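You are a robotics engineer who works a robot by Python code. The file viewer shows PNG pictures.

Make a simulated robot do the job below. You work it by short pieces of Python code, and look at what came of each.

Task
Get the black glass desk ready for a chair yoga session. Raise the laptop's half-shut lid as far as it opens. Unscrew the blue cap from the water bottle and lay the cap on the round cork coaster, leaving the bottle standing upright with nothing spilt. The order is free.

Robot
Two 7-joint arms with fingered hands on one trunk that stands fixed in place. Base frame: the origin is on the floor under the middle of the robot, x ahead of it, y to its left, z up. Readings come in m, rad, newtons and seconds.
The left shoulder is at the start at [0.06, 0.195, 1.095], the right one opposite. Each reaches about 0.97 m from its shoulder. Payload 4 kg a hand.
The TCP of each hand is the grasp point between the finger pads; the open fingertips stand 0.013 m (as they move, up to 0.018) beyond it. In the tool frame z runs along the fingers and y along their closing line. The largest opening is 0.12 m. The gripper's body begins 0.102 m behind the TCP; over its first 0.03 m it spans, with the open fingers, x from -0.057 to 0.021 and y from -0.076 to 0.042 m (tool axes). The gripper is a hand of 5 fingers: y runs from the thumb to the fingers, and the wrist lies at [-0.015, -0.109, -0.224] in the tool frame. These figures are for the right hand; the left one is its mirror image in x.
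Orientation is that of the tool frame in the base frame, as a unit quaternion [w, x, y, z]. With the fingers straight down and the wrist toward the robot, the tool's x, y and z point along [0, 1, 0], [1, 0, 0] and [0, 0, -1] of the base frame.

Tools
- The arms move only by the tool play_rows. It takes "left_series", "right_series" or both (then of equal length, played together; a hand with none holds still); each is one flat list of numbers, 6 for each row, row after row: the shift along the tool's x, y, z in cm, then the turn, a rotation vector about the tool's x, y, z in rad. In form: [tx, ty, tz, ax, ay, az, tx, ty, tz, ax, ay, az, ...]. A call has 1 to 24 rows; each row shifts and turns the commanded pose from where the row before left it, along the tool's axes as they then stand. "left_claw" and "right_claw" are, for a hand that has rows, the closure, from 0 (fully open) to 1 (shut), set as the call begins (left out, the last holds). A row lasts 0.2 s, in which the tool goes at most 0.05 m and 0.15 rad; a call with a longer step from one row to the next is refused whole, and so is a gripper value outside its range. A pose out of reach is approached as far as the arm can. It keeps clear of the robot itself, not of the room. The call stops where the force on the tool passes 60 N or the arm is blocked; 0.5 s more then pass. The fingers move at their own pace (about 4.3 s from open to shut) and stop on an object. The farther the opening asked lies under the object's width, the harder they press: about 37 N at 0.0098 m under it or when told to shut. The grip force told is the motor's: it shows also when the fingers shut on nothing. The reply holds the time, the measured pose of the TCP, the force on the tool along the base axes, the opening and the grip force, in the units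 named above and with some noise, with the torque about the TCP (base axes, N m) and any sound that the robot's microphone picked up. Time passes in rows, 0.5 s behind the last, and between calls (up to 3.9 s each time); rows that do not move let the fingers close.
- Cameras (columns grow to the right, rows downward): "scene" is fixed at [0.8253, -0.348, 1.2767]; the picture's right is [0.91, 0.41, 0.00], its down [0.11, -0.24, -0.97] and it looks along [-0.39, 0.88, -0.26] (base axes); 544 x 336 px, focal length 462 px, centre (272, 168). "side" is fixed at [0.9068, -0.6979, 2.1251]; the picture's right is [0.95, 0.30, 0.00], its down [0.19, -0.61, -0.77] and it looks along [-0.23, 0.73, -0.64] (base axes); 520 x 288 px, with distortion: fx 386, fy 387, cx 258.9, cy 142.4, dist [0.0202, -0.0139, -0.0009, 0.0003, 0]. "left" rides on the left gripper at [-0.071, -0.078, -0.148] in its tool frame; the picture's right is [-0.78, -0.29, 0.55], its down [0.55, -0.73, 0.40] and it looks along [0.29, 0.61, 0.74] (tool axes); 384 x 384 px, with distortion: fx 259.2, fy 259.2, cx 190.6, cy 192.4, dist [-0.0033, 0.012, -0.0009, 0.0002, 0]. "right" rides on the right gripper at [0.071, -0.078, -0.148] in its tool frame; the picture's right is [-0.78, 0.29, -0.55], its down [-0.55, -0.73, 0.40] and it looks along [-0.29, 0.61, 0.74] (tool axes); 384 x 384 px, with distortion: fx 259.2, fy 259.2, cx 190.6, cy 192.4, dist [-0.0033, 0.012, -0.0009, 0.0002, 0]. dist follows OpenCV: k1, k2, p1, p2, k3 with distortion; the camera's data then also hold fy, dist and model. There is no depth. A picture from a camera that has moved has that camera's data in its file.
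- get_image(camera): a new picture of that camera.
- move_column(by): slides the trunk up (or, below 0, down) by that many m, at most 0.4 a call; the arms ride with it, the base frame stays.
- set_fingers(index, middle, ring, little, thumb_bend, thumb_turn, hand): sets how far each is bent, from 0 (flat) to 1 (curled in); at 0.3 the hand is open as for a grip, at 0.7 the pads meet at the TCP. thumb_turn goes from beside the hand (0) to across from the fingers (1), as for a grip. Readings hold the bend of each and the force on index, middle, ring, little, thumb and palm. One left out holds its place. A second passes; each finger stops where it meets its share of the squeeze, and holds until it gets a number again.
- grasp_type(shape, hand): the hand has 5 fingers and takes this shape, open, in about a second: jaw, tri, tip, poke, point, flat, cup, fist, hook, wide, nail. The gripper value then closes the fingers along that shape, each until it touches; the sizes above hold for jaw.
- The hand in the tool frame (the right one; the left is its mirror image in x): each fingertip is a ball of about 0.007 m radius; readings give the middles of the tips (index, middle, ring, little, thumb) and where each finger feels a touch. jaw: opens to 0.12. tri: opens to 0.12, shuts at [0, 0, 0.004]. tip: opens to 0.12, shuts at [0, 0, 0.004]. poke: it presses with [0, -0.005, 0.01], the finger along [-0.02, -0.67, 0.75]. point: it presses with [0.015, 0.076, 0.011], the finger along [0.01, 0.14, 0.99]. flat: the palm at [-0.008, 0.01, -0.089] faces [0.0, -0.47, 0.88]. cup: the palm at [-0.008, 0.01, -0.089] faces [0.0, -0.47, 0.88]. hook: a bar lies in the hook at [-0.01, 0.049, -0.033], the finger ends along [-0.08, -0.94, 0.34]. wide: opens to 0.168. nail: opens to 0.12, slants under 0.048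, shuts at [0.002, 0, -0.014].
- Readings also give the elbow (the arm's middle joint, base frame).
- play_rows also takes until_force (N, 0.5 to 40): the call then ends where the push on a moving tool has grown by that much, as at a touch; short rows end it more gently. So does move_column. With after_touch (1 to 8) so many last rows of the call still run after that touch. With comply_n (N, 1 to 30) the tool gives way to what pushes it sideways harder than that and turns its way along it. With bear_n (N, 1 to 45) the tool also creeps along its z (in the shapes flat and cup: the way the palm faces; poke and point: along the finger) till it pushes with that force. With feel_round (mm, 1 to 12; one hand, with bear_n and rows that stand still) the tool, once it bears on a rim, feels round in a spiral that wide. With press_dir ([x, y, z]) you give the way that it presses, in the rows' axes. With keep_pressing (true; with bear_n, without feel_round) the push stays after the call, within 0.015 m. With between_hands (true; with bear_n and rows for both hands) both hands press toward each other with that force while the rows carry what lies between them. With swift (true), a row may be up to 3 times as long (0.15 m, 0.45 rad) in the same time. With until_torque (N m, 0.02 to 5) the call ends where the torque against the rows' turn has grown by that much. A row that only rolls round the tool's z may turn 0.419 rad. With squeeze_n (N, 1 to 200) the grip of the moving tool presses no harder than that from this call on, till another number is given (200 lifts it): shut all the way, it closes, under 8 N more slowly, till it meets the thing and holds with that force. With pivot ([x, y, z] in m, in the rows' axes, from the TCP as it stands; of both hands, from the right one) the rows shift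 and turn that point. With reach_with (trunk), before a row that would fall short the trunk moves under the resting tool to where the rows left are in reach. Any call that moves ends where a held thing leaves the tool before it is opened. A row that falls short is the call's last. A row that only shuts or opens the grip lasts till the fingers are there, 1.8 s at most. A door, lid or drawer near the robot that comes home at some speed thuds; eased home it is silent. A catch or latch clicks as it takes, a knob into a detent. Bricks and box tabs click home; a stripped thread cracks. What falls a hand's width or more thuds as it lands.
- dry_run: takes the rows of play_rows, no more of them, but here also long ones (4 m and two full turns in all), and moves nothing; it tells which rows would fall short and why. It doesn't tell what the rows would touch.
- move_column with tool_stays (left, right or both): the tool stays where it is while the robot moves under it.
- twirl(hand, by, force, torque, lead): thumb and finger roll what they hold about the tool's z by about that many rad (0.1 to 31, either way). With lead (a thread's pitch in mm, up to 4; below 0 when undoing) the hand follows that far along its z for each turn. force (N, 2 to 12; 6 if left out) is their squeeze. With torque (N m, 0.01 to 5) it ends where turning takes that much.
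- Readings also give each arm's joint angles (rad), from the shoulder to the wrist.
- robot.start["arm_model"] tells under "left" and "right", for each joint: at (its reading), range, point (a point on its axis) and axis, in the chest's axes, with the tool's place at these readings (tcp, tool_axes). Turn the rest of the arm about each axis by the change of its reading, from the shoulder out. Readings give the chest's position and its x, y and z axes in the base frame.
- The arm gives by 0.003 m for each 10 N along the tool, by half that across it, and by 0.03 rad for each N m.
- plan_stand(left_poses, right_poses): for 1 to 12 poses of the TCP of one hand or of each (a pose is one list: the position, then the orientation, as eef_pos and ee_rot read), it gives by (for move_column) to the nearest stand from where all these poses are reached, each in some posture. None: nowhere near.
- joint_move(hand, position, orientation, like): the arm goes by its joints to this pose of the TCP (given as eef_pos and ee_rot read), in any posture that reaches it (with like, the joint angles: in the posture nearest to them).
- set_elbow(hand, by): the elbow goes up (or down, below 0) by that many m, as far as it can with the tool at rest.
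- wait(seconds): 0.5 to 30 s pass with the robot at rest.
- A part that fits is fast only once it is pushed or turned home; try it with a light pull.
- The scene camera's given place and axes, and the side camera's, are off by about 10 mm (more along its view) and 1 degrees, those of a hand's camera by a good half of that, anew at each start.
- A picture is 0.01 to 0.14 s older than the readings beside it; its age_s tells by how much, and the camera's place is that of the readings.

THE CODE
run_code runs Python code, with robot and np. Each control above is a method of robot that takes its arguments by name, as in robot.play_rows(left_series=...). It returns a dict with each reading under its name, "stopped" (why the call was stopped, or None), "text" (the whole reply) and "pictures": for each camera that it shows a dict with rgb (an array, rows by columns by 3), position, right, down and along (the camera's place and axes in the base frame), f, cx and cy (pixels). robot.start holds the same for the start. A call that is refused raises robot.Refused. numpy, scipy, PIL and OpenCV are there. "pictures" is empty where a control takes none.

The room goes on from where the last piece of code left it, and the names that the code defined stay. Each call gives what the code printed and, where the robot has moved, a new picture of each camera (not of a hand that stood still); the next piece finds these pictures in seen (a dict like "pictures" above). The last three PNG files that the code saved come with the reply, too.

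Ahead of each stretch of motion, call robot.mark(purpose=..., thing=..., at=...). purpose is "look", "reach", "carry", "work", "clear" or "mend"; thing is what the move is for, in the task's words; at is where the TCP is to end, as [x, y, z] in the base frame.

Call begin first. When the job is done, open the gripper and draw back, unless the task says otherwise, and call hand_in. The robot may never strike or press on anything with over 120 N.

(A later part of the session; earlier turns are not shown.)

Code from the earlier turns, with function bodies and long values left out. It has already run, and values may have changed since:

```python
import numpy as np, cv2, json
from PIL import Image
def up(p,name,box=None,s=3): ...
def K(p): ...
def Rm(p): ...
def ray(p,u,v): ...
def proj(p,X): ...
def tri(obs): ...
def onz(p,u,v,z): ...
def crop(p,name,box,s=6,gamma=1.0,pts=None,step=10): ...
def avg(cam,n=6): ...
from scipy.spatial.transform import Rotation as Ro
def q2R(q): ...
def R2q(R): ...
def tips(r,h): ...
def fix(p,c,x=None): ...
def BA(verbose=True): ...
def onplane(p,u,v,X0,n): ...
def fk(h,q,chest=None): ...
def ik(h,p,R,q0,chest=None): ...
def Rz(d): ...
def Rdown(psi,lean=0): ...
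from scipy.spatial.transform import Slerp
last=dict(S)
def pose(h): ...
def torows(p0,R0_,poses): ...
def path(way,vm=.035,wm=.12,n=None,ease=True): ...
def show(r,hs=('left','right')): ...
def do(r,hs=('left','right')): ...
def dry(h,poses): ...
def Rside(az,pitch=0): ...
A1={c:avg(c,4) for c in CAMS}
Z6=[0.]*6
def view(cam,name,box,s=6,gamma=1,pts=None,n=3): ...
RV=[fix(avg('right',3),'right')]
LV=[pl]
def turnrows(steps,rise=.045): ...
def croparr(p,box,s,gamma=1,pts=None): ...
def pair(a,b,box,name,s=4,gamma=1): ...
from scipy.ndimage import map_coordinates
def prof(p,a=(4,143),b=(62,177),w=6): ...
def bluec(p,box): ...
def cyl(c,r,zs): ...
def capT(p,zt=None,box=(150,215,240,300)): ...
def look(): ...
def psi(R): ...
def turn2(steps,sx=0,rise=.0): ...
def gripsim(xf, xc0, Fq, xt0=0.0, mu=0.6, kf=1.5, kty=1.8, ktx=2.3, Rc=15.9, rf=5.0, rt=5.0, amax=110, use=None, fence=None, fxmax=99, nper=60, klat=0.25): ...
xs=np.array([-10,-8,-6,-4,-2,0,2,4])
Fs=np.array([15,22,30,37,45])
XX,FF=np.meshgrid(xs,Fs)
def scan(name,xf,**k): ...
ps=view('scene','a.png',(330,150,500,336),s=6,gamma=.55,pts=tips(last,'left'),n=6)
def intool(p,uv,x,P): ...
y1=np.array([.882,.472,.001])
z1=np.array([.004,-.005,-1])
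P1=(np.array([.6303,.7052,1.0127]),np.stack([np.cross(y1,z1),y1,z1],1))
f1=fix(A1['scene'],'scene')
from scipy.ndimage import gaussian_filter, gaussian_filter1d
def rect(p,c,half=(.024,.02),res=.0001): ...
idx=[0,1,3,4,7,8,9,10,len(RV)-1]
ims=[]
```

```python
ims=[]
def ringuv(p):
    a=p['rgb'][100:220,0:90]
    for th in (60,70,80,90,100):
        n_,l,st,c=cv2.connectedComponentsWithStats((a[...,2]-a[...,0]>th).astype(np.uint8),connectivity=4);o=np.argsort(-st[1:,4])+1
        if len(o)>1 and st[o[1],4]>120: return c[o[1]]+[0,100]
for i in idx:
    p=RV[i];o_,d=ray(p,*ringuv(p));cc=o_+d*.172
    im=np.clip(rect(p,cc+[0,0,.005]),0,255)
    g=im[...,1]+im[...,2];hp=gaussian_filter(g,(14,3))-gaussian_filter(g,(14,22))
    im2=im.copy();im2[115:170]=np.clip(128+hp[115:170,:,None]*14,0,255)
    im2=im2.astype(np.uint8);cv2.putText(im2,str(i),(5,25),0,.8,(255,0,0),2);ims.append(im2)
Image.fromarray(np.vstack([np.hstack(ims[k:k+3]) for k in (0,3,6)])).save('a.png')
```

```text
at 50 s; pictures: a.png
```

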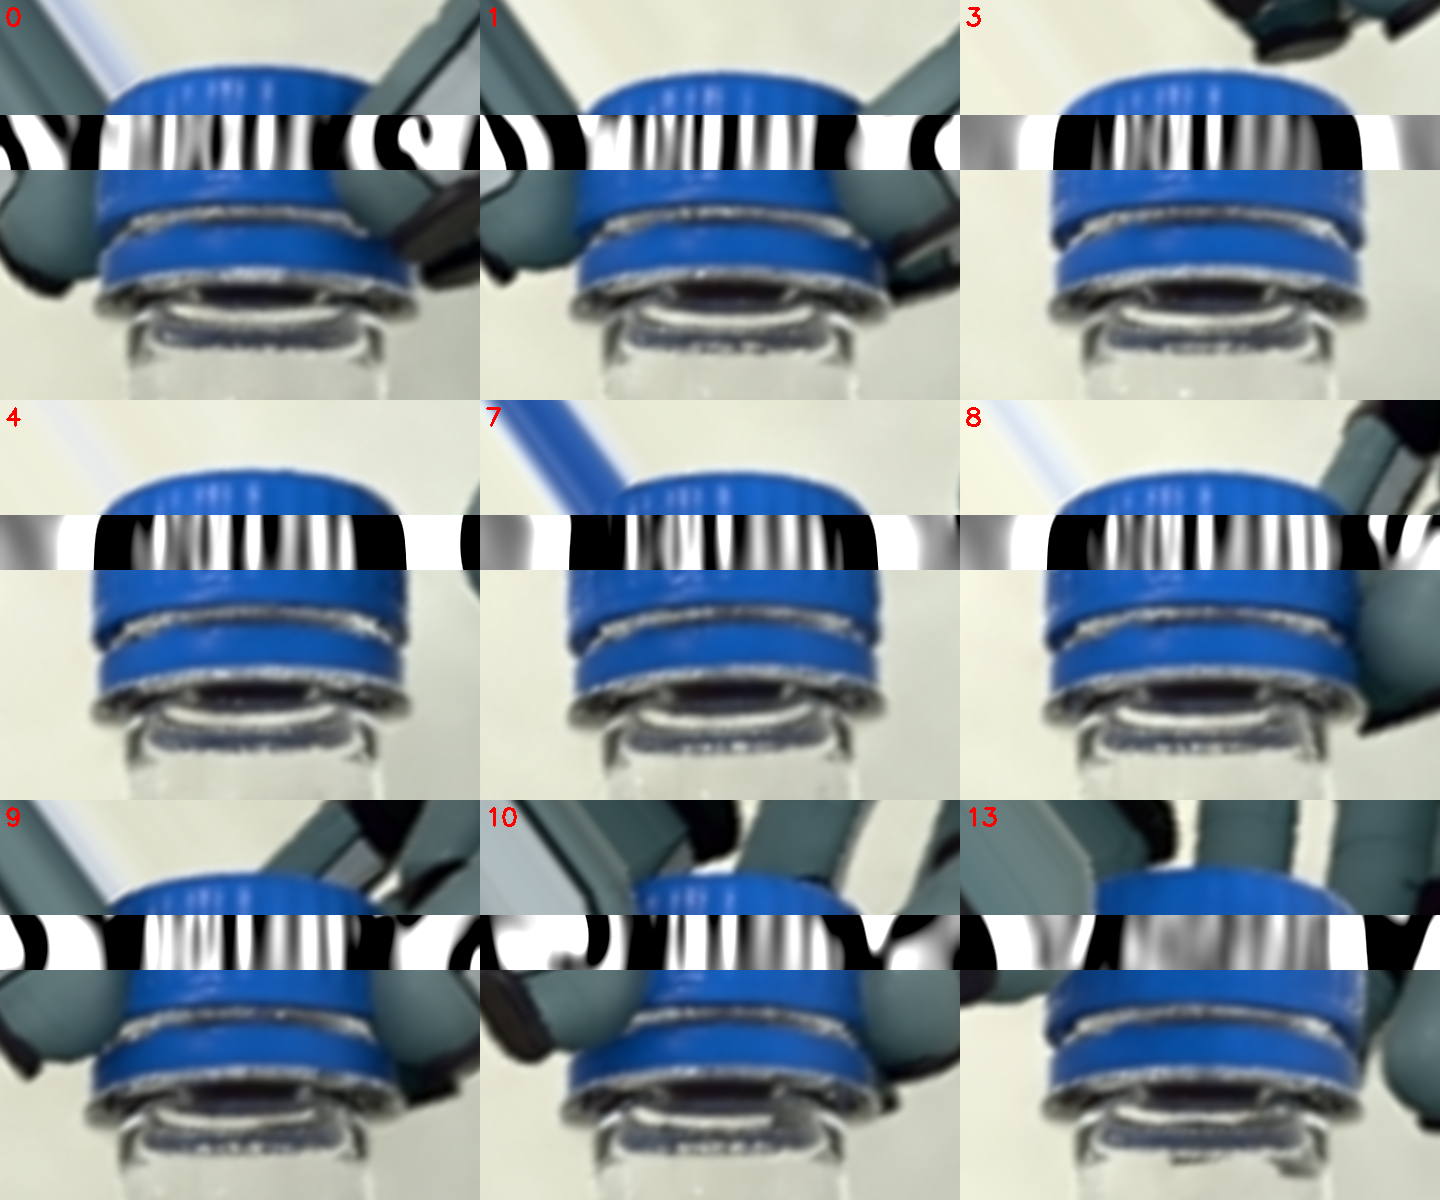

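```python
def qb(b): 
    b=np.asarray(b,float);e=np.maximum(b-.7,0)
    return np.radians(np.stack([-5+np.where(b<.7,(b-.7)*90,44*e),35+232*e,32+112*e],-1))
def wrapsim(taumax,c0=(7,-70),mu=.6,L=np.array([53,32,22.]),M=np.array([36,-91.]),rl=np.array([8.5,7.5,5.5]),Rc=15.7,k=12300.,nper=120,amax=50):
    b=.7;q=qb(b);c=np.array(c0,float);c0=c.copy();ft=np.zeros(4);dq=np.zeros(3);dc=np.zeros(2);out=[]
    pn=np.array([-.47,.883]);pp=np.array([10,-89.]);perp=lambda v:np.array([-v[1],v[0]])
    for it in range(-60*nper,amax*nper):
        da=np.radians(1/nper) if it>=0 else 0
        tau=k*(qb(b)-q)
        if np.abs(tau).max()<taumax*1000: b=min(1,b+.3/(40*nper))
        a=np.cumsum(q);J=np.vstack([M,M+np.cumsum(L[:,None]*np.stack([-np.sin(a),np.cos(a)],1),0)])
        fc=.25*(c0-c);N=np.zeros(4)
        for i in range(4):
            if i<3:
                u=J[i+1]-J[i];s=np.clip((c-J[i])@u/(u@u),0,1);d=J[i]+s*u-c;D=np.linalg.norm(d);nn=d/D;pen=Rc+rl[i]-D
            else: nn=-pn;pen=Rc-(c-pp)@pn
            if pen<=0: ft[i]=0;continue
            P=c+Rc*nn;t=perp(nn);v=sum(dq[j]*perp(P-J[j]) for j in range(i+1)) if i<3 else np.zeros(2)
            N[i]=25*pen;ft[i]=np.clip(ft[i]+25*(Rc*da+(dc-v)@t),-mu*N[i],mu*N[i]);f=N[i]*nn+ft[i]*t;fc-=f
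            if i<3:
                for j in range(i+1): tau[j]+=perp(P-J[j])@f
        dq=.85*dq+tau/np.array([5e5,2.5e5,8e4]);dc=.85*dc+fc/250;q=q+dq;c=c+dc
        if it>=0 and it%(nper*10)==0: out.append([it/nper,ft.sum()*Rc/1000,b,*c,*J[3],*N])
    return np.round(np.array(out),2)
for tm in (.7,1.5,3): print(tm);print(wrapsim(tm))
def Lside(az):
    z=np.array([np.cos(np.radians(az)),np.sin(np.radians(az)),0]);x=np.array([0,0,-1.]);return np.stack([x,np.cross(z,x),z],1)
CC=np.array([.7515,.1925,.9565]);cW=np.array([.028,.008,-.0715])
q=np.array(last['left_joint angles'])
pp=path([pose('left'),(CC-Lside(-98)@cW,Lside(-98))])+[(CC-Lside(a)@cW,Lside(a)) for a in (-80,-60,-40)]
for p,R in pp[::2]+pp[-1:]:
    q,e=ik('left',p,R,q);a,b,pts=fk('left',q);print(np.round(p,3),np.round(q,2),round(e,4),np.round(pts[3],2),np.round(pts[5],2))
dry('left',pp)
```

```text
0.7
[[  0.    -0.01   0.96   8.81 -72.5   -9.35 -62.79   0.     0.    15.01  14.41]
 [ 10.     0.22   0.96   9.43 -72.13  -9.66 -64.92   5.73   0.    19.73  13.47]
 [ 20.     0.61   0.97   9.29 -72.2  -10.15 -67.35  22.25   0.    29.77  13.33]
 [ 30.     0.62   0.97   9.29 -72.2  -10.16 -67.38  22.4    0.    29.87  13.34]
 [ 40.     0.62   0.97   9.29 -72.2  -10.16 -67.38  22.4    0.    29.87  13.34]]
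1.5
[[  0.    -0.01   0.98   9.32 -73.    -8.43 -63.97   0.     0.    31.99  31.29]
 [ 10.     0.32   0.99   9.28 -72.93  -9.27 -66.34   6.36   0.    38.03  29.23]
 [ 20.     0.7    0.99   9.2  -72.94  -9.61 -68.74  23.85   0.    48.38  28.61]
 [ 30.     1.09   1.     9.08 -73.    -9.75 -71.2   41.21   0.    59.85  28.46]
 [ 40.     1.42   1.     8.96 -72.97  -9.78 -73.23  56.47   0.    68.13  26.44]]
3
[[  0.    -0.02   1.     9.74 -73.39  -7.68 -64.9    0.     0.    45.61  44.85]
 [ 10.     0.39   1.     9.21 -73.44  -8.95 -67.24   7.16   0.    50.33  39.59]
 [ 20.     0.73   1.     9.18 -73.22  -9.39 -69.29  24.9    0.    55.76  34.46]
 [ 30.     1.1    1.     9.08 -73.08  -9.66 -71.4   41.9    0.    62.24  30.18]
 [ 40.     1.42   1.     8.96 -72.97  -9.78 -73.23  56.47   0.    68.13  26.44]]
[0.752 0.187 0.961] [-0.59  0.9  -0.69  1.43 -0.07  0.37  0.46] 0.0 [0.32 0.13 1.33] [0.64 0.19 1.18]
[0.75  0.179 0.964] [-0.41  0.78 -0.46  1.43  0.01  0.36  0.32] 0.0 [0.32 0.18 1.34] [0.64 0.22 1.18]
[0.747 0.17  0.967] [-0.14  0.72 -0.16  1.4   0.17  0.39  0.11] 0.0 [0.32 0.25 1.33] [0.64 0.27 1.17]
[0.745 0.16  0.971] [ 0.12  0.73  0.12  1.34  0.36  0.47 -0.11] 0.0 [0.32 0.3  1.31] [0.64 0.3  1.14]
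[0.742 0.151 0.974] [ 0.33  0.79  0.32  1.27  0.52  0.58 -0.28] 0.0 [0.32 0.34 1.28] [0.64 0.33 1.11]
[0.739 0.141 0.978] [ 0.47  0.9   0.47  1.2   0.65  0.7  -0.39] 0.0 [0.33 0.37 1.24] [0.64 0.35 1.07]
[0.736 0.132 0.981] [ 0.56  1.02  0.58  1.11  0.74  0.83 -0.45] 0.0 [0.34 0.39 1.19] [0.65 0.36 1.02]
[0.734 0.124 0.984] [ 0.6   1.14  0.66  1.03  0.79  0.94 -0.47] 0.0 [0.35 0.39 1.15] [0.66 0.36 0.98]
[0.756 0.121 0.984] [ 0.75  1.14  0.82  1.28  1.06  0.57 -0.81] 0.0001 [0.32 0.43 1.14] [0.61 0.32 0.97]
[0.801 0.14  0.984] [ 0.55  1.04  0.43  1.66  2.73  0.97 -2.08] 0.0002 [0.34 0.39 1.18] [0.56 0.2  0.97]
[0.801 0.14  0.984] [ 0.55  1.04  0.43  1.66  2.73  0.97 -2.08] 0.0 [0.34 0.39 1.18] [0.56 0.2  0.97]
every row is in reach
left fingertips at the last pose, as now bent (base frame): [[0.83, 0.165, 0.99], [0.83, 0.165, 0.973], [0.827, 0.169, 0.957], [0.816, 0.18, 0.941], [0.781, 0.108, 0.984]]
at 50 s; pictures: scene, side
```

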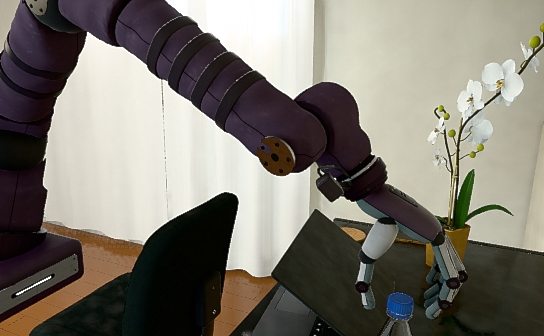

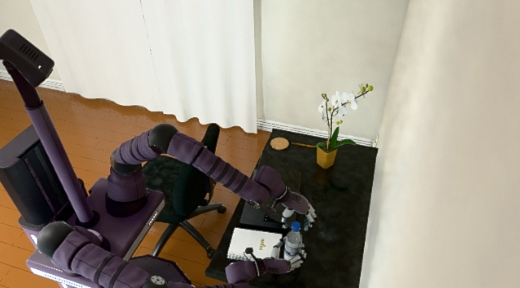

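```python
pn=np.array([0,-.47,.883])
def Lwrap(az,tilt=4):
    R=Lside(az);n=R@pn;ax=np.cross(n,[0,0,-1.]);return Ro.from_rotvec(ax/np.linalg.norm(ax)*np.radians(tilt)).as_matrix()@R
CC=np.array([.7515,.1925,.9575])
p,R=pose('left');c_a=R.T@(CC-p);c_b=np.array([.0275,.003,-.063]);R1=Lwrap(-100)
sl=Slerp([0,1],Ro.from_matrix([R,R1]));w=np.minimum(1,np.minimum(np.arange(1,17),np.arange(16,0,-1))/3.);u=np.clip(np.cumsum(w)/w.sum(),0,1)
pp=[(CC-sl(s).as_matrix()@((1-s)*c_a+s*c_b),sl(s).as_matrix()) for s in u]
robot.mark(purpose='reach',thing='blue cap',at=pp[-1][0].tolist())
r=do(robot.play_rows(left_series=torows(p,R,pp),right_series=Z6*len(pp),left_claw=.35,right_claw=1,squeeze_n=200))
print(pp[-1][0],last['left_fingertips'])
def toolpts(L): return pose('left')[0]+np.array(L)@pose('left')[1].T
def look2(pts=None):
    LV.append(fix(avg('left',3),'left'));RV.append(fix(avg('right',3),'right'));global ps;ps=fix(avg('scene',3),'scene')
    f=lambda p: None if pts is None else proj(p,pts)
    Image.fromarray(np.hstack([croparr(RV[-1],(0,70,140,240),5,.8,f(RV[-1])),croparr(ps,(320,166,480,336),5,.6,f(ps))])).save('a.png')
look2(tips(last,'left'))
```

```text
t 54.1 stopped: None
left [0.7361, 0.1287, 0.9799] y [ 0.983 -0.179  0.031] z [-0.177 -0.982 -0.064] F [0.0, 0.0, -0.3] T [0.03, -0.01, 0.0] w 0.0787 0.1 [0.0, 0.1, 0.0, 0.1, 0.0, 0.0]
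   q [0.639, 1.19, 0.789, 0.991, 0.613, 0.958, -0.431] elbow [0.3471, 0.4034, 1.1351] bend [0.44, 0.44, 0.44, 0.44, 0.44, 0.99]
right [0.7496, 0.1941, 0.8458] y [ 0.955 -0.296  0.029] z [ 0.296  0.955 -0.001] F [0.7, 0.1, -4.0] T [0.02, 0.02, -0.03] w 0.0417 36.6 [19.7, 10.2, 4.9, 2.9, 38.5, 0.0]
   q [0.229, 1.635, 0.546, 1.096, 2.171, 0.728, -1.901] elbow [0.4064, -0.2328, 1.022] bend [0.52, 0.53, 0.53, 0.56, 0.6, 1.0]
  + right_touch [[0.0051, 0.03, 0.0041], [-0.0113, 0.0286, 0.0044], [-0.0263, 0.0299, -0.0024], [-0.0414, 0.0264, -0.016], [-0.0001, -0.0278, 0.0027]]
  + left joints allow a turn about the tool's z of [0.873, -1.571]
  + right joints allow a turn about the tool's z of [2.269, -1.047]
  chest [0.0028, 0.0012, 1.0957]
[0.7365 0.1296 0.981 ] [[-0.0058, 0.0465, 0.0052], [0.0108, 0.0462, 0.0044], [0.027, 0.0475, 0.0005], [0.0426, 0.0487, -0.0149], [-0.0006, -0.0474, 0.0046]]
at 54 s; pictures: scene, right, left, side, a.png
```

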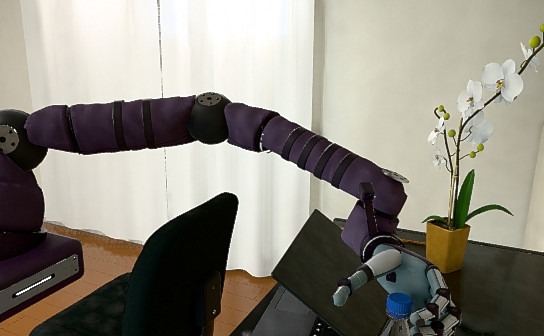

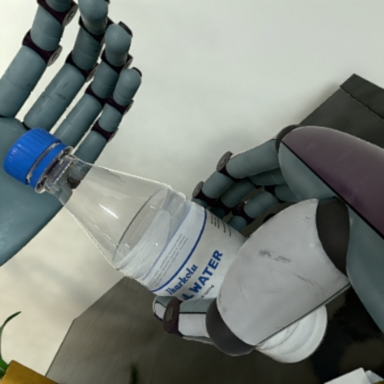

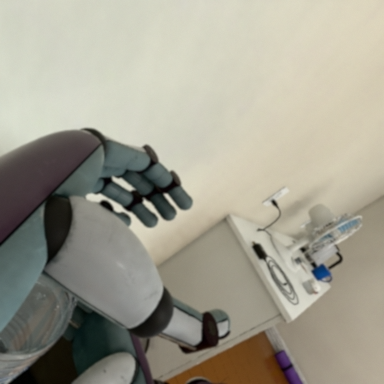

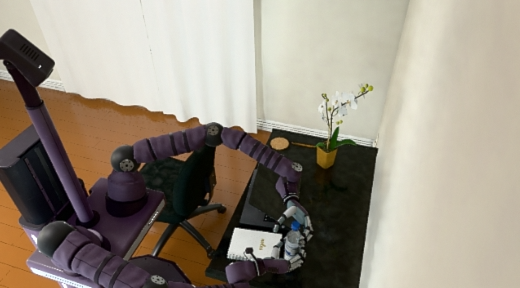

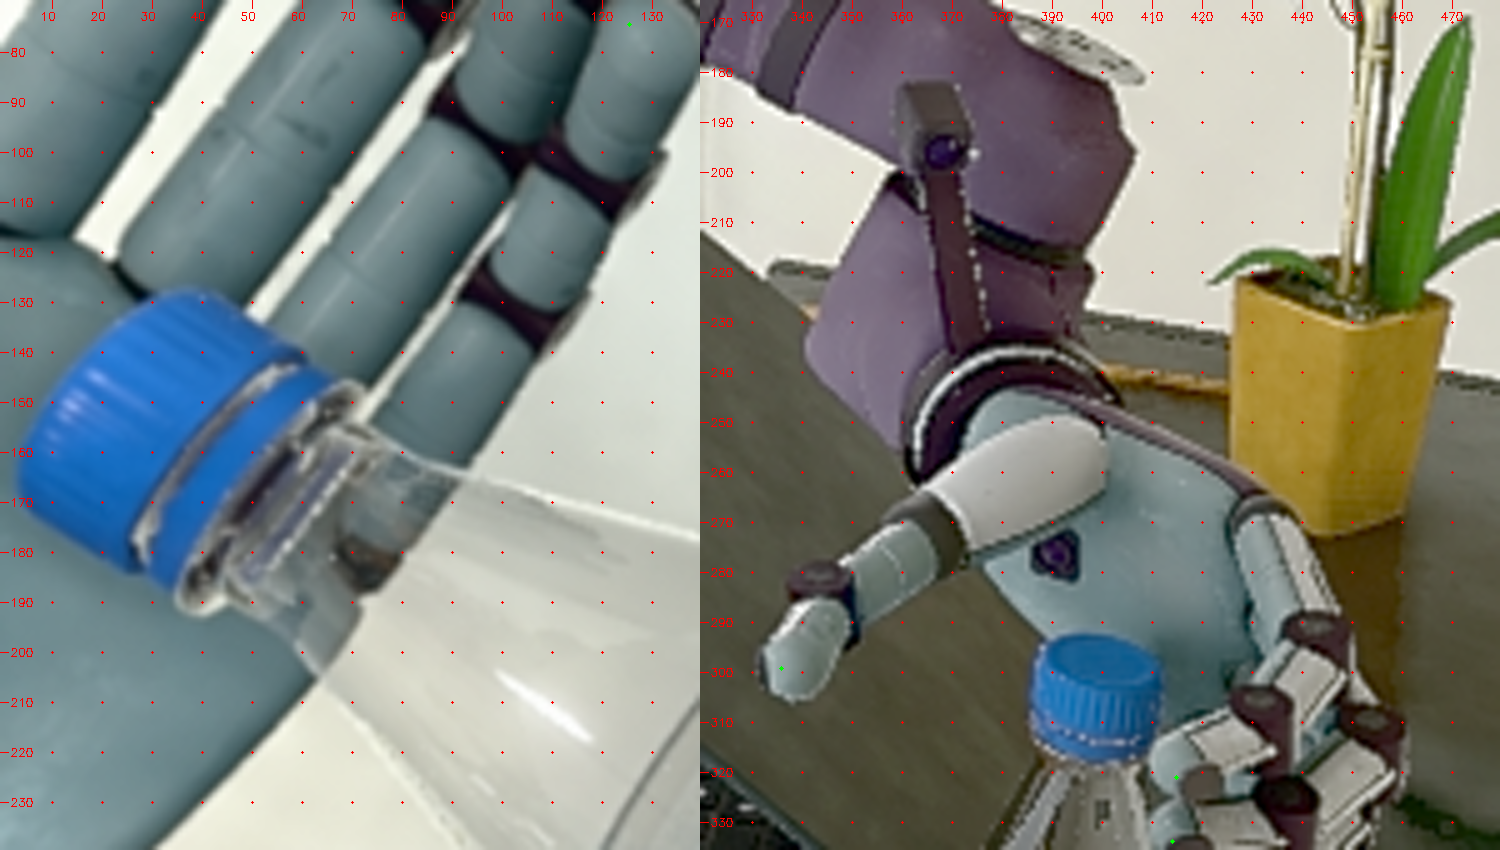

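```python
mod=toolpts([[.03,.036,-.091],[.028,.062,-.043],[.027,.06,-.016]])
crop(RV[-1],'b.png',(0,0,180,240),s=5,gamma=.8,pts=proj(RV[-1],np.vstack([tips(last,'left'),mod])))
print(proj(RV[-1],tips(last,'left')),proj(ps,tips(last,'left')))
uvS=capT(ps,box=(375,280,425,330));uvR=capT(RV[-1],box=(0,115,80,200));print(uvS,uvR)
psd=view('side','c.png',(265,200,325,260),s=12,gamma=.7,pts=tips(last,'left'));uvD=capT(psd,box=(285,215,305,235));print(uvD)
for obs in ([(ps,398.7,305),(RV[-1],35,157.5)],[(ps,398.7,305),(RV[-1],35,157.5),(psd,*uvD)]):
    X,e=tri(obs);print(X,e,pose('left')[1].T@(X-pose('left')[0]))
```

```text
[[  53.9745  -38.6609]
 [  86.5435   -4.3104]
 [ 113.4265   29.9452]
 [ 125.4865   74.4341]
 [-216.6024    8.9916]] [[414.8046 320.9258]
 [414.0966 333.7299]
 [415.8277 344.8377]
 [420.7993 349.2141]
 [335.787  299.2794]]
[398.4199 304.3197] [ 31.9226 155.9072]
[295.0413 225.4041]
[0.7532 0.1955 0.953 ] [array([0.3, 0.7]), array([-1.9,  0.1])] [ 0.0314  0.004  -0.0669]
[0.7529 0.1955 0.9531] [array([0. , 0.6]), array([-2.5,  0.3]), array([0.1, 0.1])] [ 0.0313  0.0037 -0.0669]
at 54 s; pictures: b.png, c.png
```

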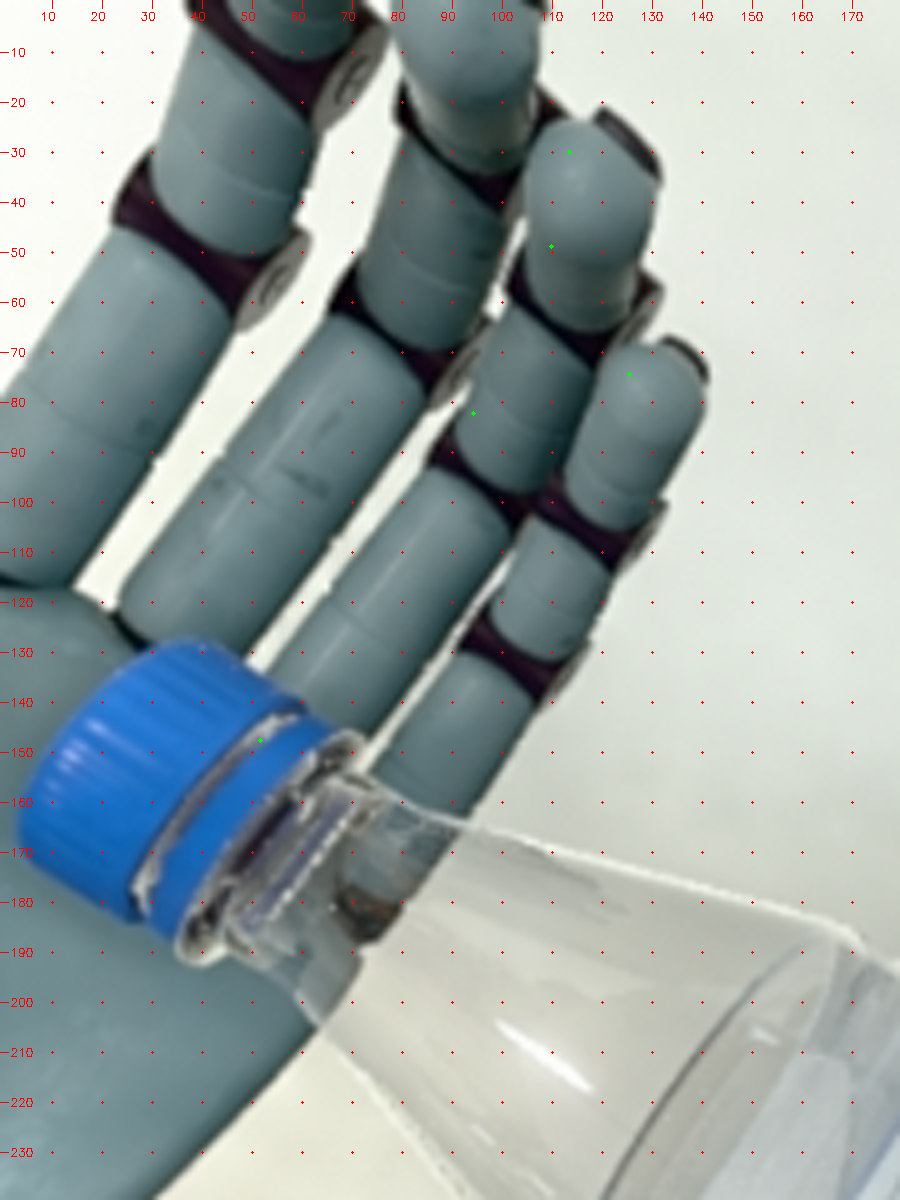

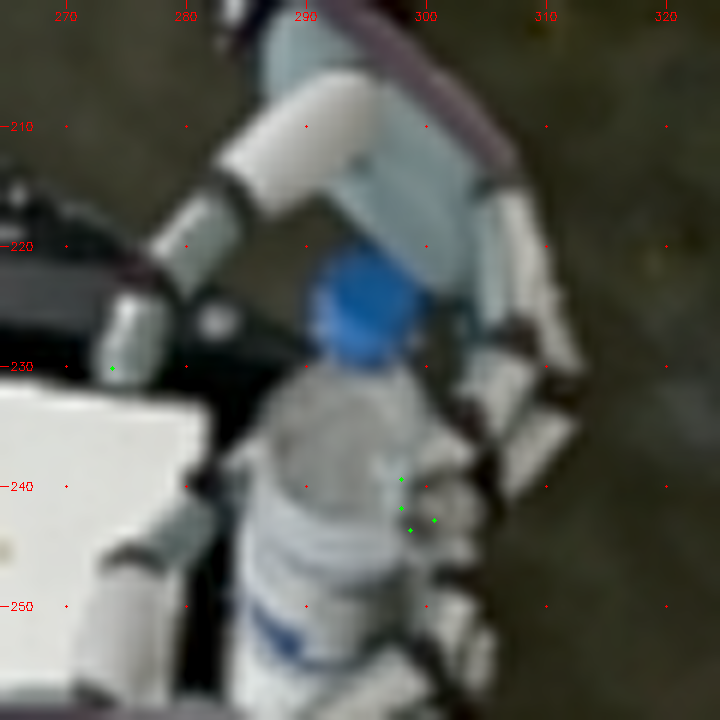

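```python
robot.mark(purpose='reach',thing='blue cap',at=toolpts([-.0015,-.003,.005]).tolist())
r=do(robot.play_rows(left_series=[-.05,-.1,.17,0,0,0]*3,until_force=3),['left'])
r=do(robot.set_fingers(ring=1.0,hand='left'))
print(last['left_fingertips']);look2(tips(last,'left'))
```

```text
t 55.0 stopped: None
left [0.7338, 0.124, 0.9799] y [ 0.983 -0.179  0.033] z [-0.177 -0.982 -0.066] F [0.3, 0.6, 0.1] T [0.02, 0.01, 0.02] w 0.0787 0.1 [0.0, 0.1, 0.1, 0.0, 0.0, 0.0]
   q [0.644, 1.18, 0.792, 1.021, 0.621, 0.941, -0.442] elbow [0.3451, 0.4019, 1.1384] bend [0.44, 0.44, 0.44, 0.44, 0.44, 0.99]
  + right_touch [[0.0051, 0.0301, 0.0046], [-0.0112, 0.0286, 0.0047], [-0.0269, 0.0297, -0.0029], [-0.0419, 0.0272, -0.015], [0.0003, -0.0287, 0.0021]]
  + left joints allow a turn about the tool's z of [0.873, -1.571]
  chest [0.0027, 0.0012, 1.0957]
t 56.4 stopped: None
left [0.7336, 0.1238, 0.9802] y [ 0.983 -0.179  0.031] z [-0.177 -0.982 -0.064] F [0.8, 0.0, 0.9] T [-0.01, -0.01, -0.01] w 0.0777 0.0 [0.0, 0.0, 0.0, 0.1, 0.0, 0.0]
   q [0.644, 1.18, 0.792, 1.023, 0.621, 0.941, -0.442] elbow [0.3451, 0.4019, 1.1384] bend [0.44, 0.44, 0.82, 0.44, 0.44, 1.0]
right [0.7496, 0.1941, 0.8458] y [ 0.955 -0.296  0.029] z [ 0.296  0.955 -0.001] F [-0.5, 0.9, -3.6] T [0.03, 0.01, 0.0] w 0.0417 37.0 [18.9, 11.2, 4.5, 3.1, 38.9, 0.1]
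   q [0.229, 1.635, 0.546, 1.096, 2.171, 0.728, -1.901] elbow [0.4064, -0.2328, 1.022] bend [0.52, 0.53, 0.52, 0.56, 0.6, 1.0]
  + left_mean force [-0.08, -0.18, -0.07]
  + right_mean force [0.24, 0.14, -4.3]
  + right_touch [[0.0054, 0.0302, 0.0037], [-0.0113, 0.0286, 0.0041], [-0.028, 0.0289, -0.0006], [-0.0424, 0.0268, -0.0152], [-0.0014, -0.0275, 0.003]]
  chest [0.0028, 0.0012, 1.0957]
[[-0.0058, 0.0465, 0.0052], [0.0108, 0.0462, 0.0044], [0.0227, -0.0163, -0.0318], [0.0426, 0.0487, -0.0149], [-0.0006, -0.0474, 0.0046]]
at 56 s; pictures: scene, left, side, a.png
```

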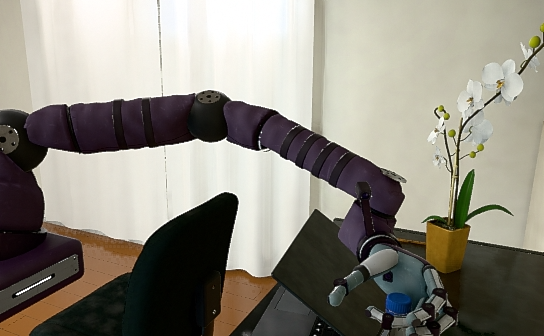

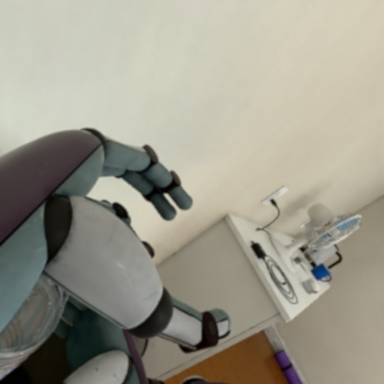

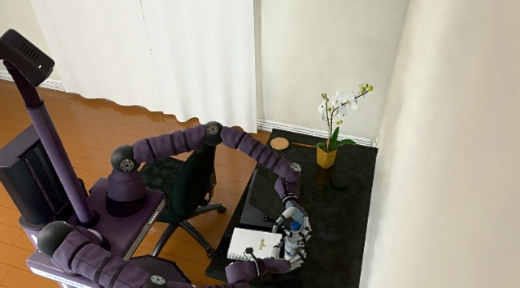

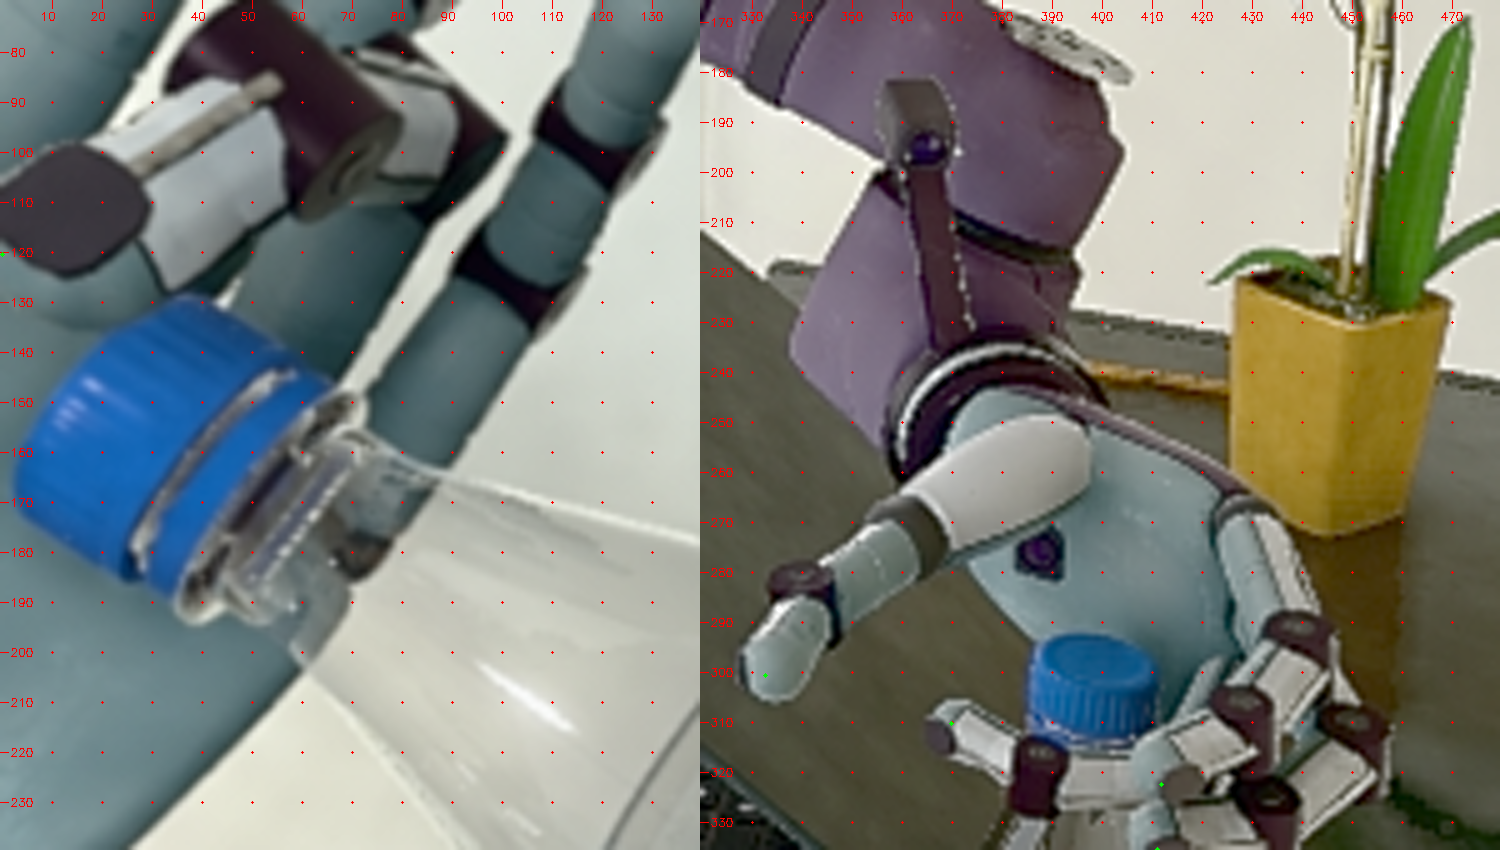

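```python
r=do(robot.wait(seconds=1.0))
print(last['left_fingertips']);look2(tips(last,'left'))
```

```text
t 57.4 stopped: None
left [0.7336, 0.1237, 0.9802] y [ 0.983 -0.181  0.033] z [-0.179 -0.982 -0.064] F [1.3, -1.1, 0.2] T [-0.02, -0.01, -0.04] w 0.0779 0.5 [0.0, 0.0, 0.8, 0.1, 0.1, 0.0]
   q [0.644, 1.182, 0.792, 1.019, 0.621, 0.944, -0.442] elbow [0.3469, 0.402, 1.1357] bend [0.44, 0.44, 0.97, 0.44, 0.43, 0.99]
right [0.7494, 0.1944, 0.8458] y [ 0.954 -0.297  0.031] z [ 0.298  0.955 -0.   ] F [-0.4, 0.2, -4.3] T [-0.01, -0.1, -0.02] w 0.0409 36.7 [18.7, 11.0, 4.9, 3.7, 40.3, 0.0]
   q [0.227, 1.635, 0.545, 1.096, 2.169, 0.728, -1.902] elbow [0.4064, -0.2328, 1.022] bend [0.53, 0.53, 0.52, 0.56, 0.6, 1.0]
  + left_mean force [0.26, -0.23, -0.13]
  + left_touch [None, None, [0.0292, 0.0169, -0.0684], None, None]
  + right_mean force [-0.47, 0.39, -4.03]
  + right_touch [[0.0046, 0.0287, 0.004], [-0.0101, 0.0293, 0.0039], [-0.0283, 0.0298, -0.0013], [-0.0424, 0.0278, -0.0147], [-0.0009, -0.0278, 0.003]]
  chest [0.0028, 0.0012, 1.0957]
[[-0.0058, 0.0465, 0.0052], [0.0108, 0.0462, 0.0044], [0.0212, -0.0228, -0.0689], [0.0426, 0.0487, -0.0149], [-0.0006, -0.0474, 0.0046]]
at 57 s; pictures: scene, side, a.png
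```

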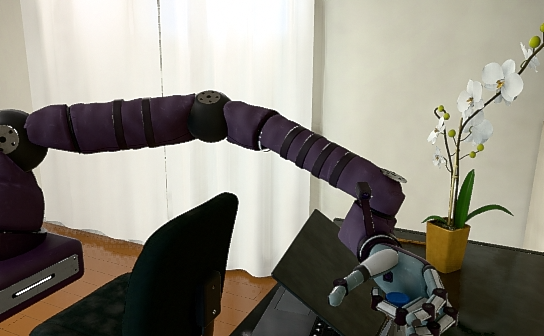

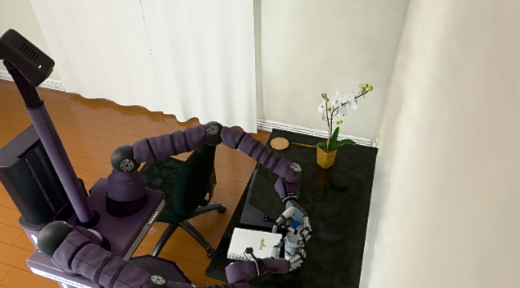

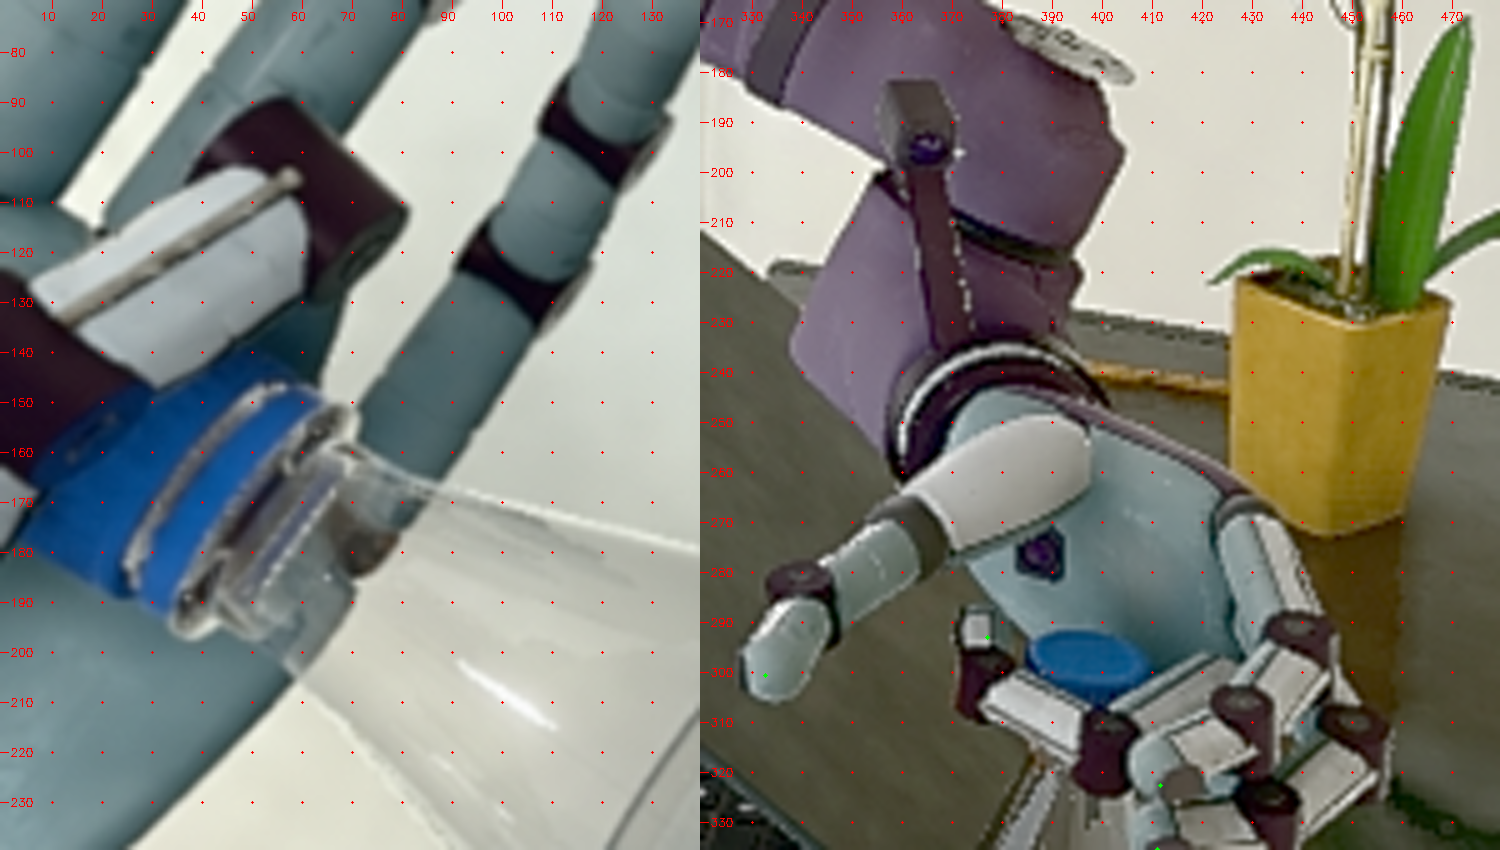

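```python
ps=view('scene','a.png',(355,265,445,336),s=13,gamma=.6,pts=tips(last,'left'),n=8)
psd=view('side','b.png',(278,208,315,242),s=24,gamma=.7,pts=tips(last,'left'),n=8)
Pn=pose('left')
for nm,uv,x in [('PIP',(401,316),.026),('DIP',(376.3,302),.023),('cap top',(397,298),.0205)]: print(nm,intool(ps,uv,x,Pn))
```

```text
PIP [ 17.9 -44.3]
DIP [-16.7 -52.4]
cap top [  3.2 -70. ]
at 57 s; pictures: a.png, b.png
```

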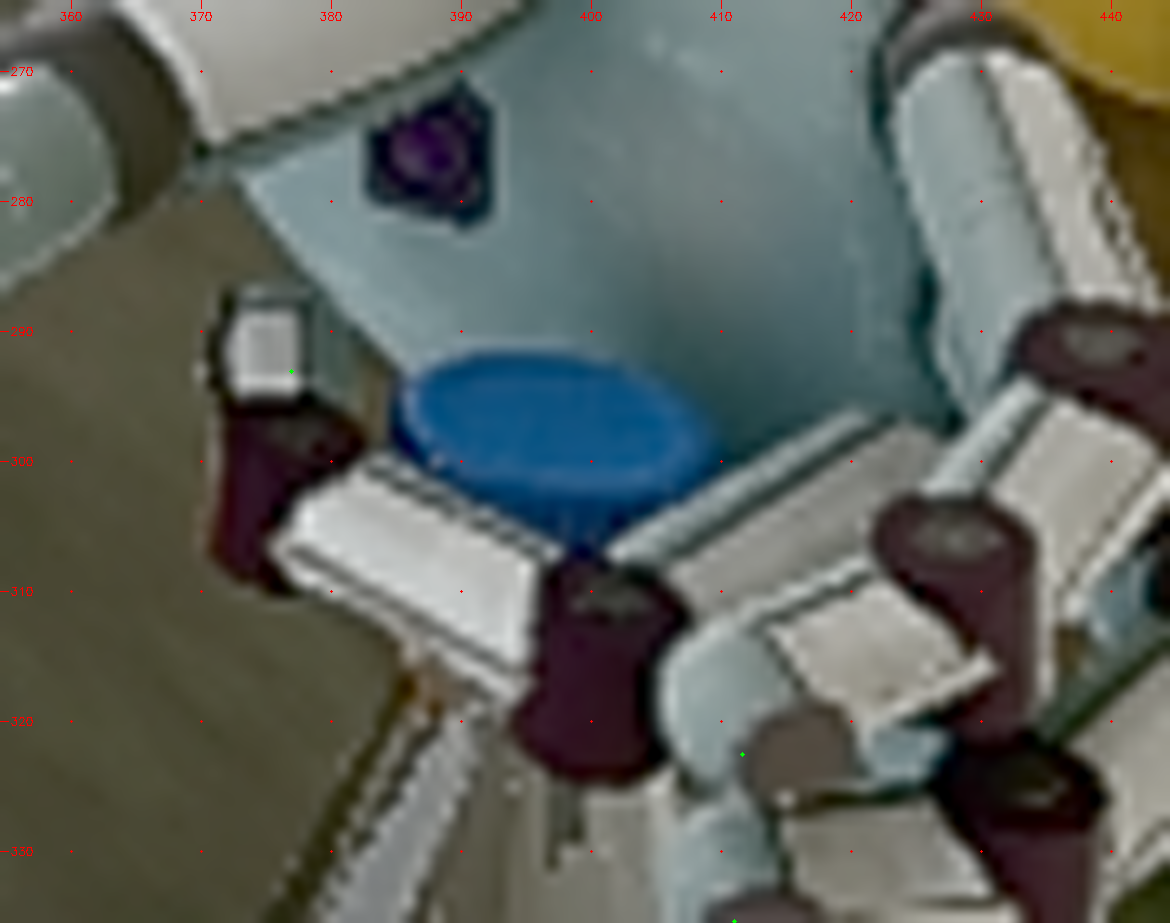

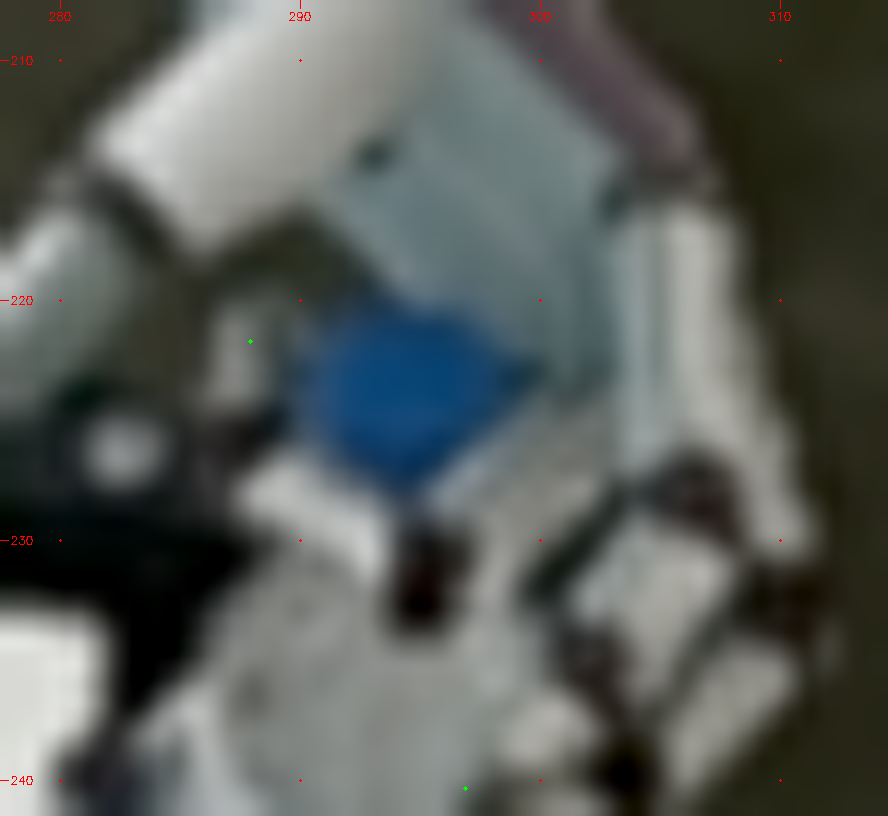

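```python
r=do(robot.wait(seconds=.6))
print(last['left_fingertips']);look2(tips(last,'left'))
```

```text
t 58.0 stopped: None
left [0.7334, 0.1236, 0.9803] y [ 0.984 -0.177  0.031] z [-0.175 -0.982 -0.066] F [-1.7, -0.4, 1.1] T [0.0, 0.03, 0.15] w 0.0779 6.9 [0.0, 0.0, 13.7, 0.0, 0.0, 0.1]
   q [0.646, 1.176, 0.792, 1.028, 0.623, 0.937, -0.443] elbow [0.3435, 0.4042, 1.1357] bend [0.44, 0.44, 0.98, 0.44, 0.43, 0.99]
right [0.7501, 0.1938, 0.8454] y [ 0.954 -0.299  0.026] z [ 0.299  0.954 -0.   ] F [1.9, 0.9, -4.8] T [0.02, 0.14, -0.03] w 0.0415 36.9 [19.9, 11.3, 4.1, 2.9, 38.0, 0.0]
   q [0.229, 1.635, 0.546, 1.096, 2.173, 0.724, -1.899] elbow [0.4064, -0.2328, 1.022] bend [0.52, 0.53, 0.52, 0.56, 0.6, 1.0]
  + left_mean force [-0.77, -0.21, 0.29]
  + left_touch [None, None, [0.0244, -0.0099, -0.0694], None, None]
  + right_mean force [0.68, -0.2, -4.76]
  + right_touch [[0.0051, 0.03, 0.0041], [-0.0107, 0.0288, 0.0039], [-0.0279, 0.0296, -0.0012], [-0.0425, 0.0273, -0.0152], [-0.0009, -0.0279, 0.0028]]
  chest [0.0027, 0.0012, 1.0957]
[[-0.0058, 0.0465, 0.0052], [0.0108, 0.0462, 0.0044], [0.024, -0.0147, -0.0707], [0.0426, 0.0487, -0.0149], [-0.0006, -0.0474, 0.0046]]
at 58 s; pictures: scene, side, a.png
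```

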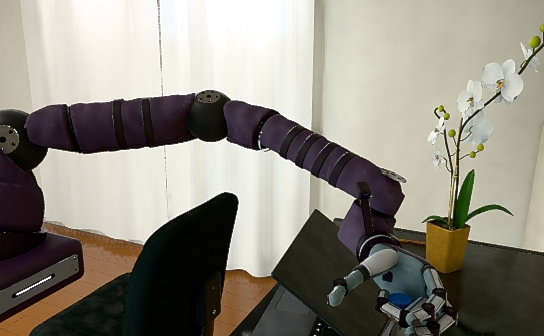

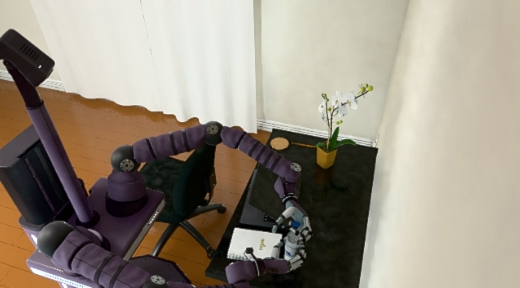

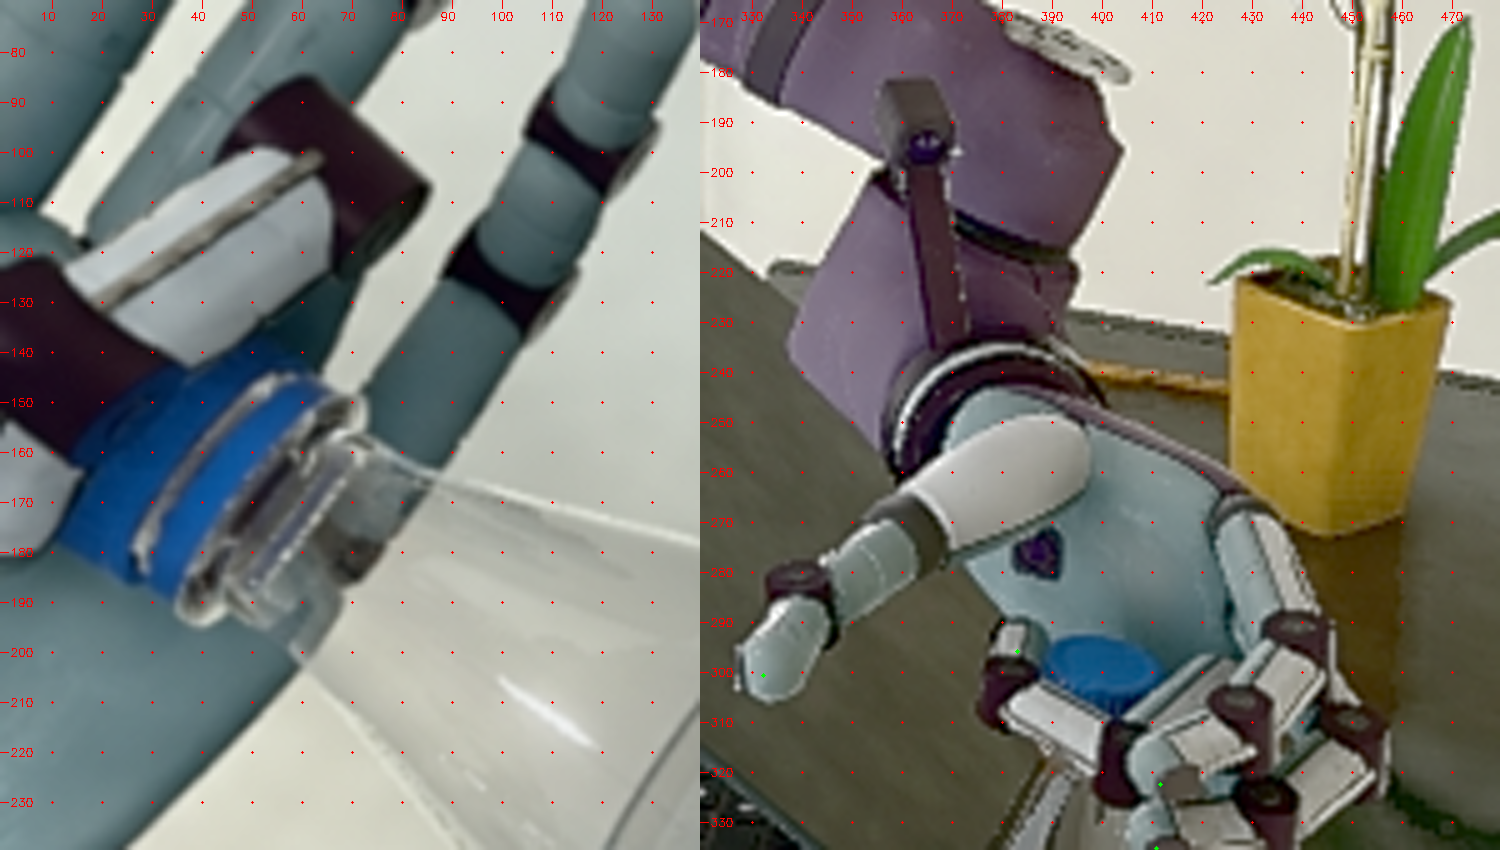

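```python
cW=np.array([.0275,.0068,-.0712])
def wturn(steps,c=None,**k):
    c=cW if c is None else c
    ax=pose('left')[1].T@np.array([0,0,1.])
    rows=[float(v) for a in steps for v in (0,0,0,*(ax*a))]
    p,R=pose('left');cc=p+R@c
    robot.mark(purpose='work',thing='blue cap',at=(cc+Rz(np.degrees(sum(steps)))@(p-cc)).tolist())
    r=do(robot.play_rows(left_series=rows,pivot=c.tolist(),**k));print(last['left_fingertips']);look2(tips(last,'left'));return r
r=wturn([.04,.08,.1,.1,.08],until_torque=1.6)
```

```text
t 59.7 stopped: None
left [0.7613, 0.1214, 0.9812] y [0.976 0.217 0.032] z [ 0.218 -0.974 -0.064] F [0.4, -1.6, 0.7] T [-0.02, -0.07, -0.19] w 0.0779 10.3 [0.1, 0.0, 20.0, 0.0, 0.0, 0.2]
   q [0.833, 1.18, 0.988, 1.346, 0.913, 0.41, -0.824] elbow [0.3083, 0.4468, 1.1245] bend [0.44, 0.44, 1.0, 0.44, 0.43, 0.99]
right [0.7483, 0.1958, 0.8471] y [ 0.956 -0.293  0.035] z [ 0.293  0.956 -0.003] F [-0.3, 0.4, -4.4] T [-0.07, -0.06, 0.18] w 0.0406 37.0 [19.8, 11.7, 4.9, 3.7, 40.6, 0.0]
   q [0.225, 1.634, 0.543, 1.093, 2.161, 0.724, -1.894] elbow [0.4038, -0.2318, 1.0224] bend [0.52, 0.53, 0.52, 0.55, 0.6, 1.0]
  + left_touch [None, None, [0.0288, 0.0202, -0.0734], None, None]
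  + right_touch [[0.0054, 0.0299, 0.0036], [-0.0115, 0.0289, 0.0036], [-0.0275, 0.0303, -0.0013], [-0.0429, 0.0281, -0.0151], [-0.0014, -0.0273, 0.0033]]
  + left joints allow a turn about the tool's z of [1.396, -2.094]
  chest [0.0026, 0.0012, 1.0957]
[[-0.0058, 0.0465, 0.0052], [0.0108, 0.0462, 0.0044], [0.0231, -0.015, -0.0783], [0.0426, 0.0487, -0.0149], [-0.0006, -0.0474, 0.0046]]
at 60 s; pictures: scene, left, side, a.png
```

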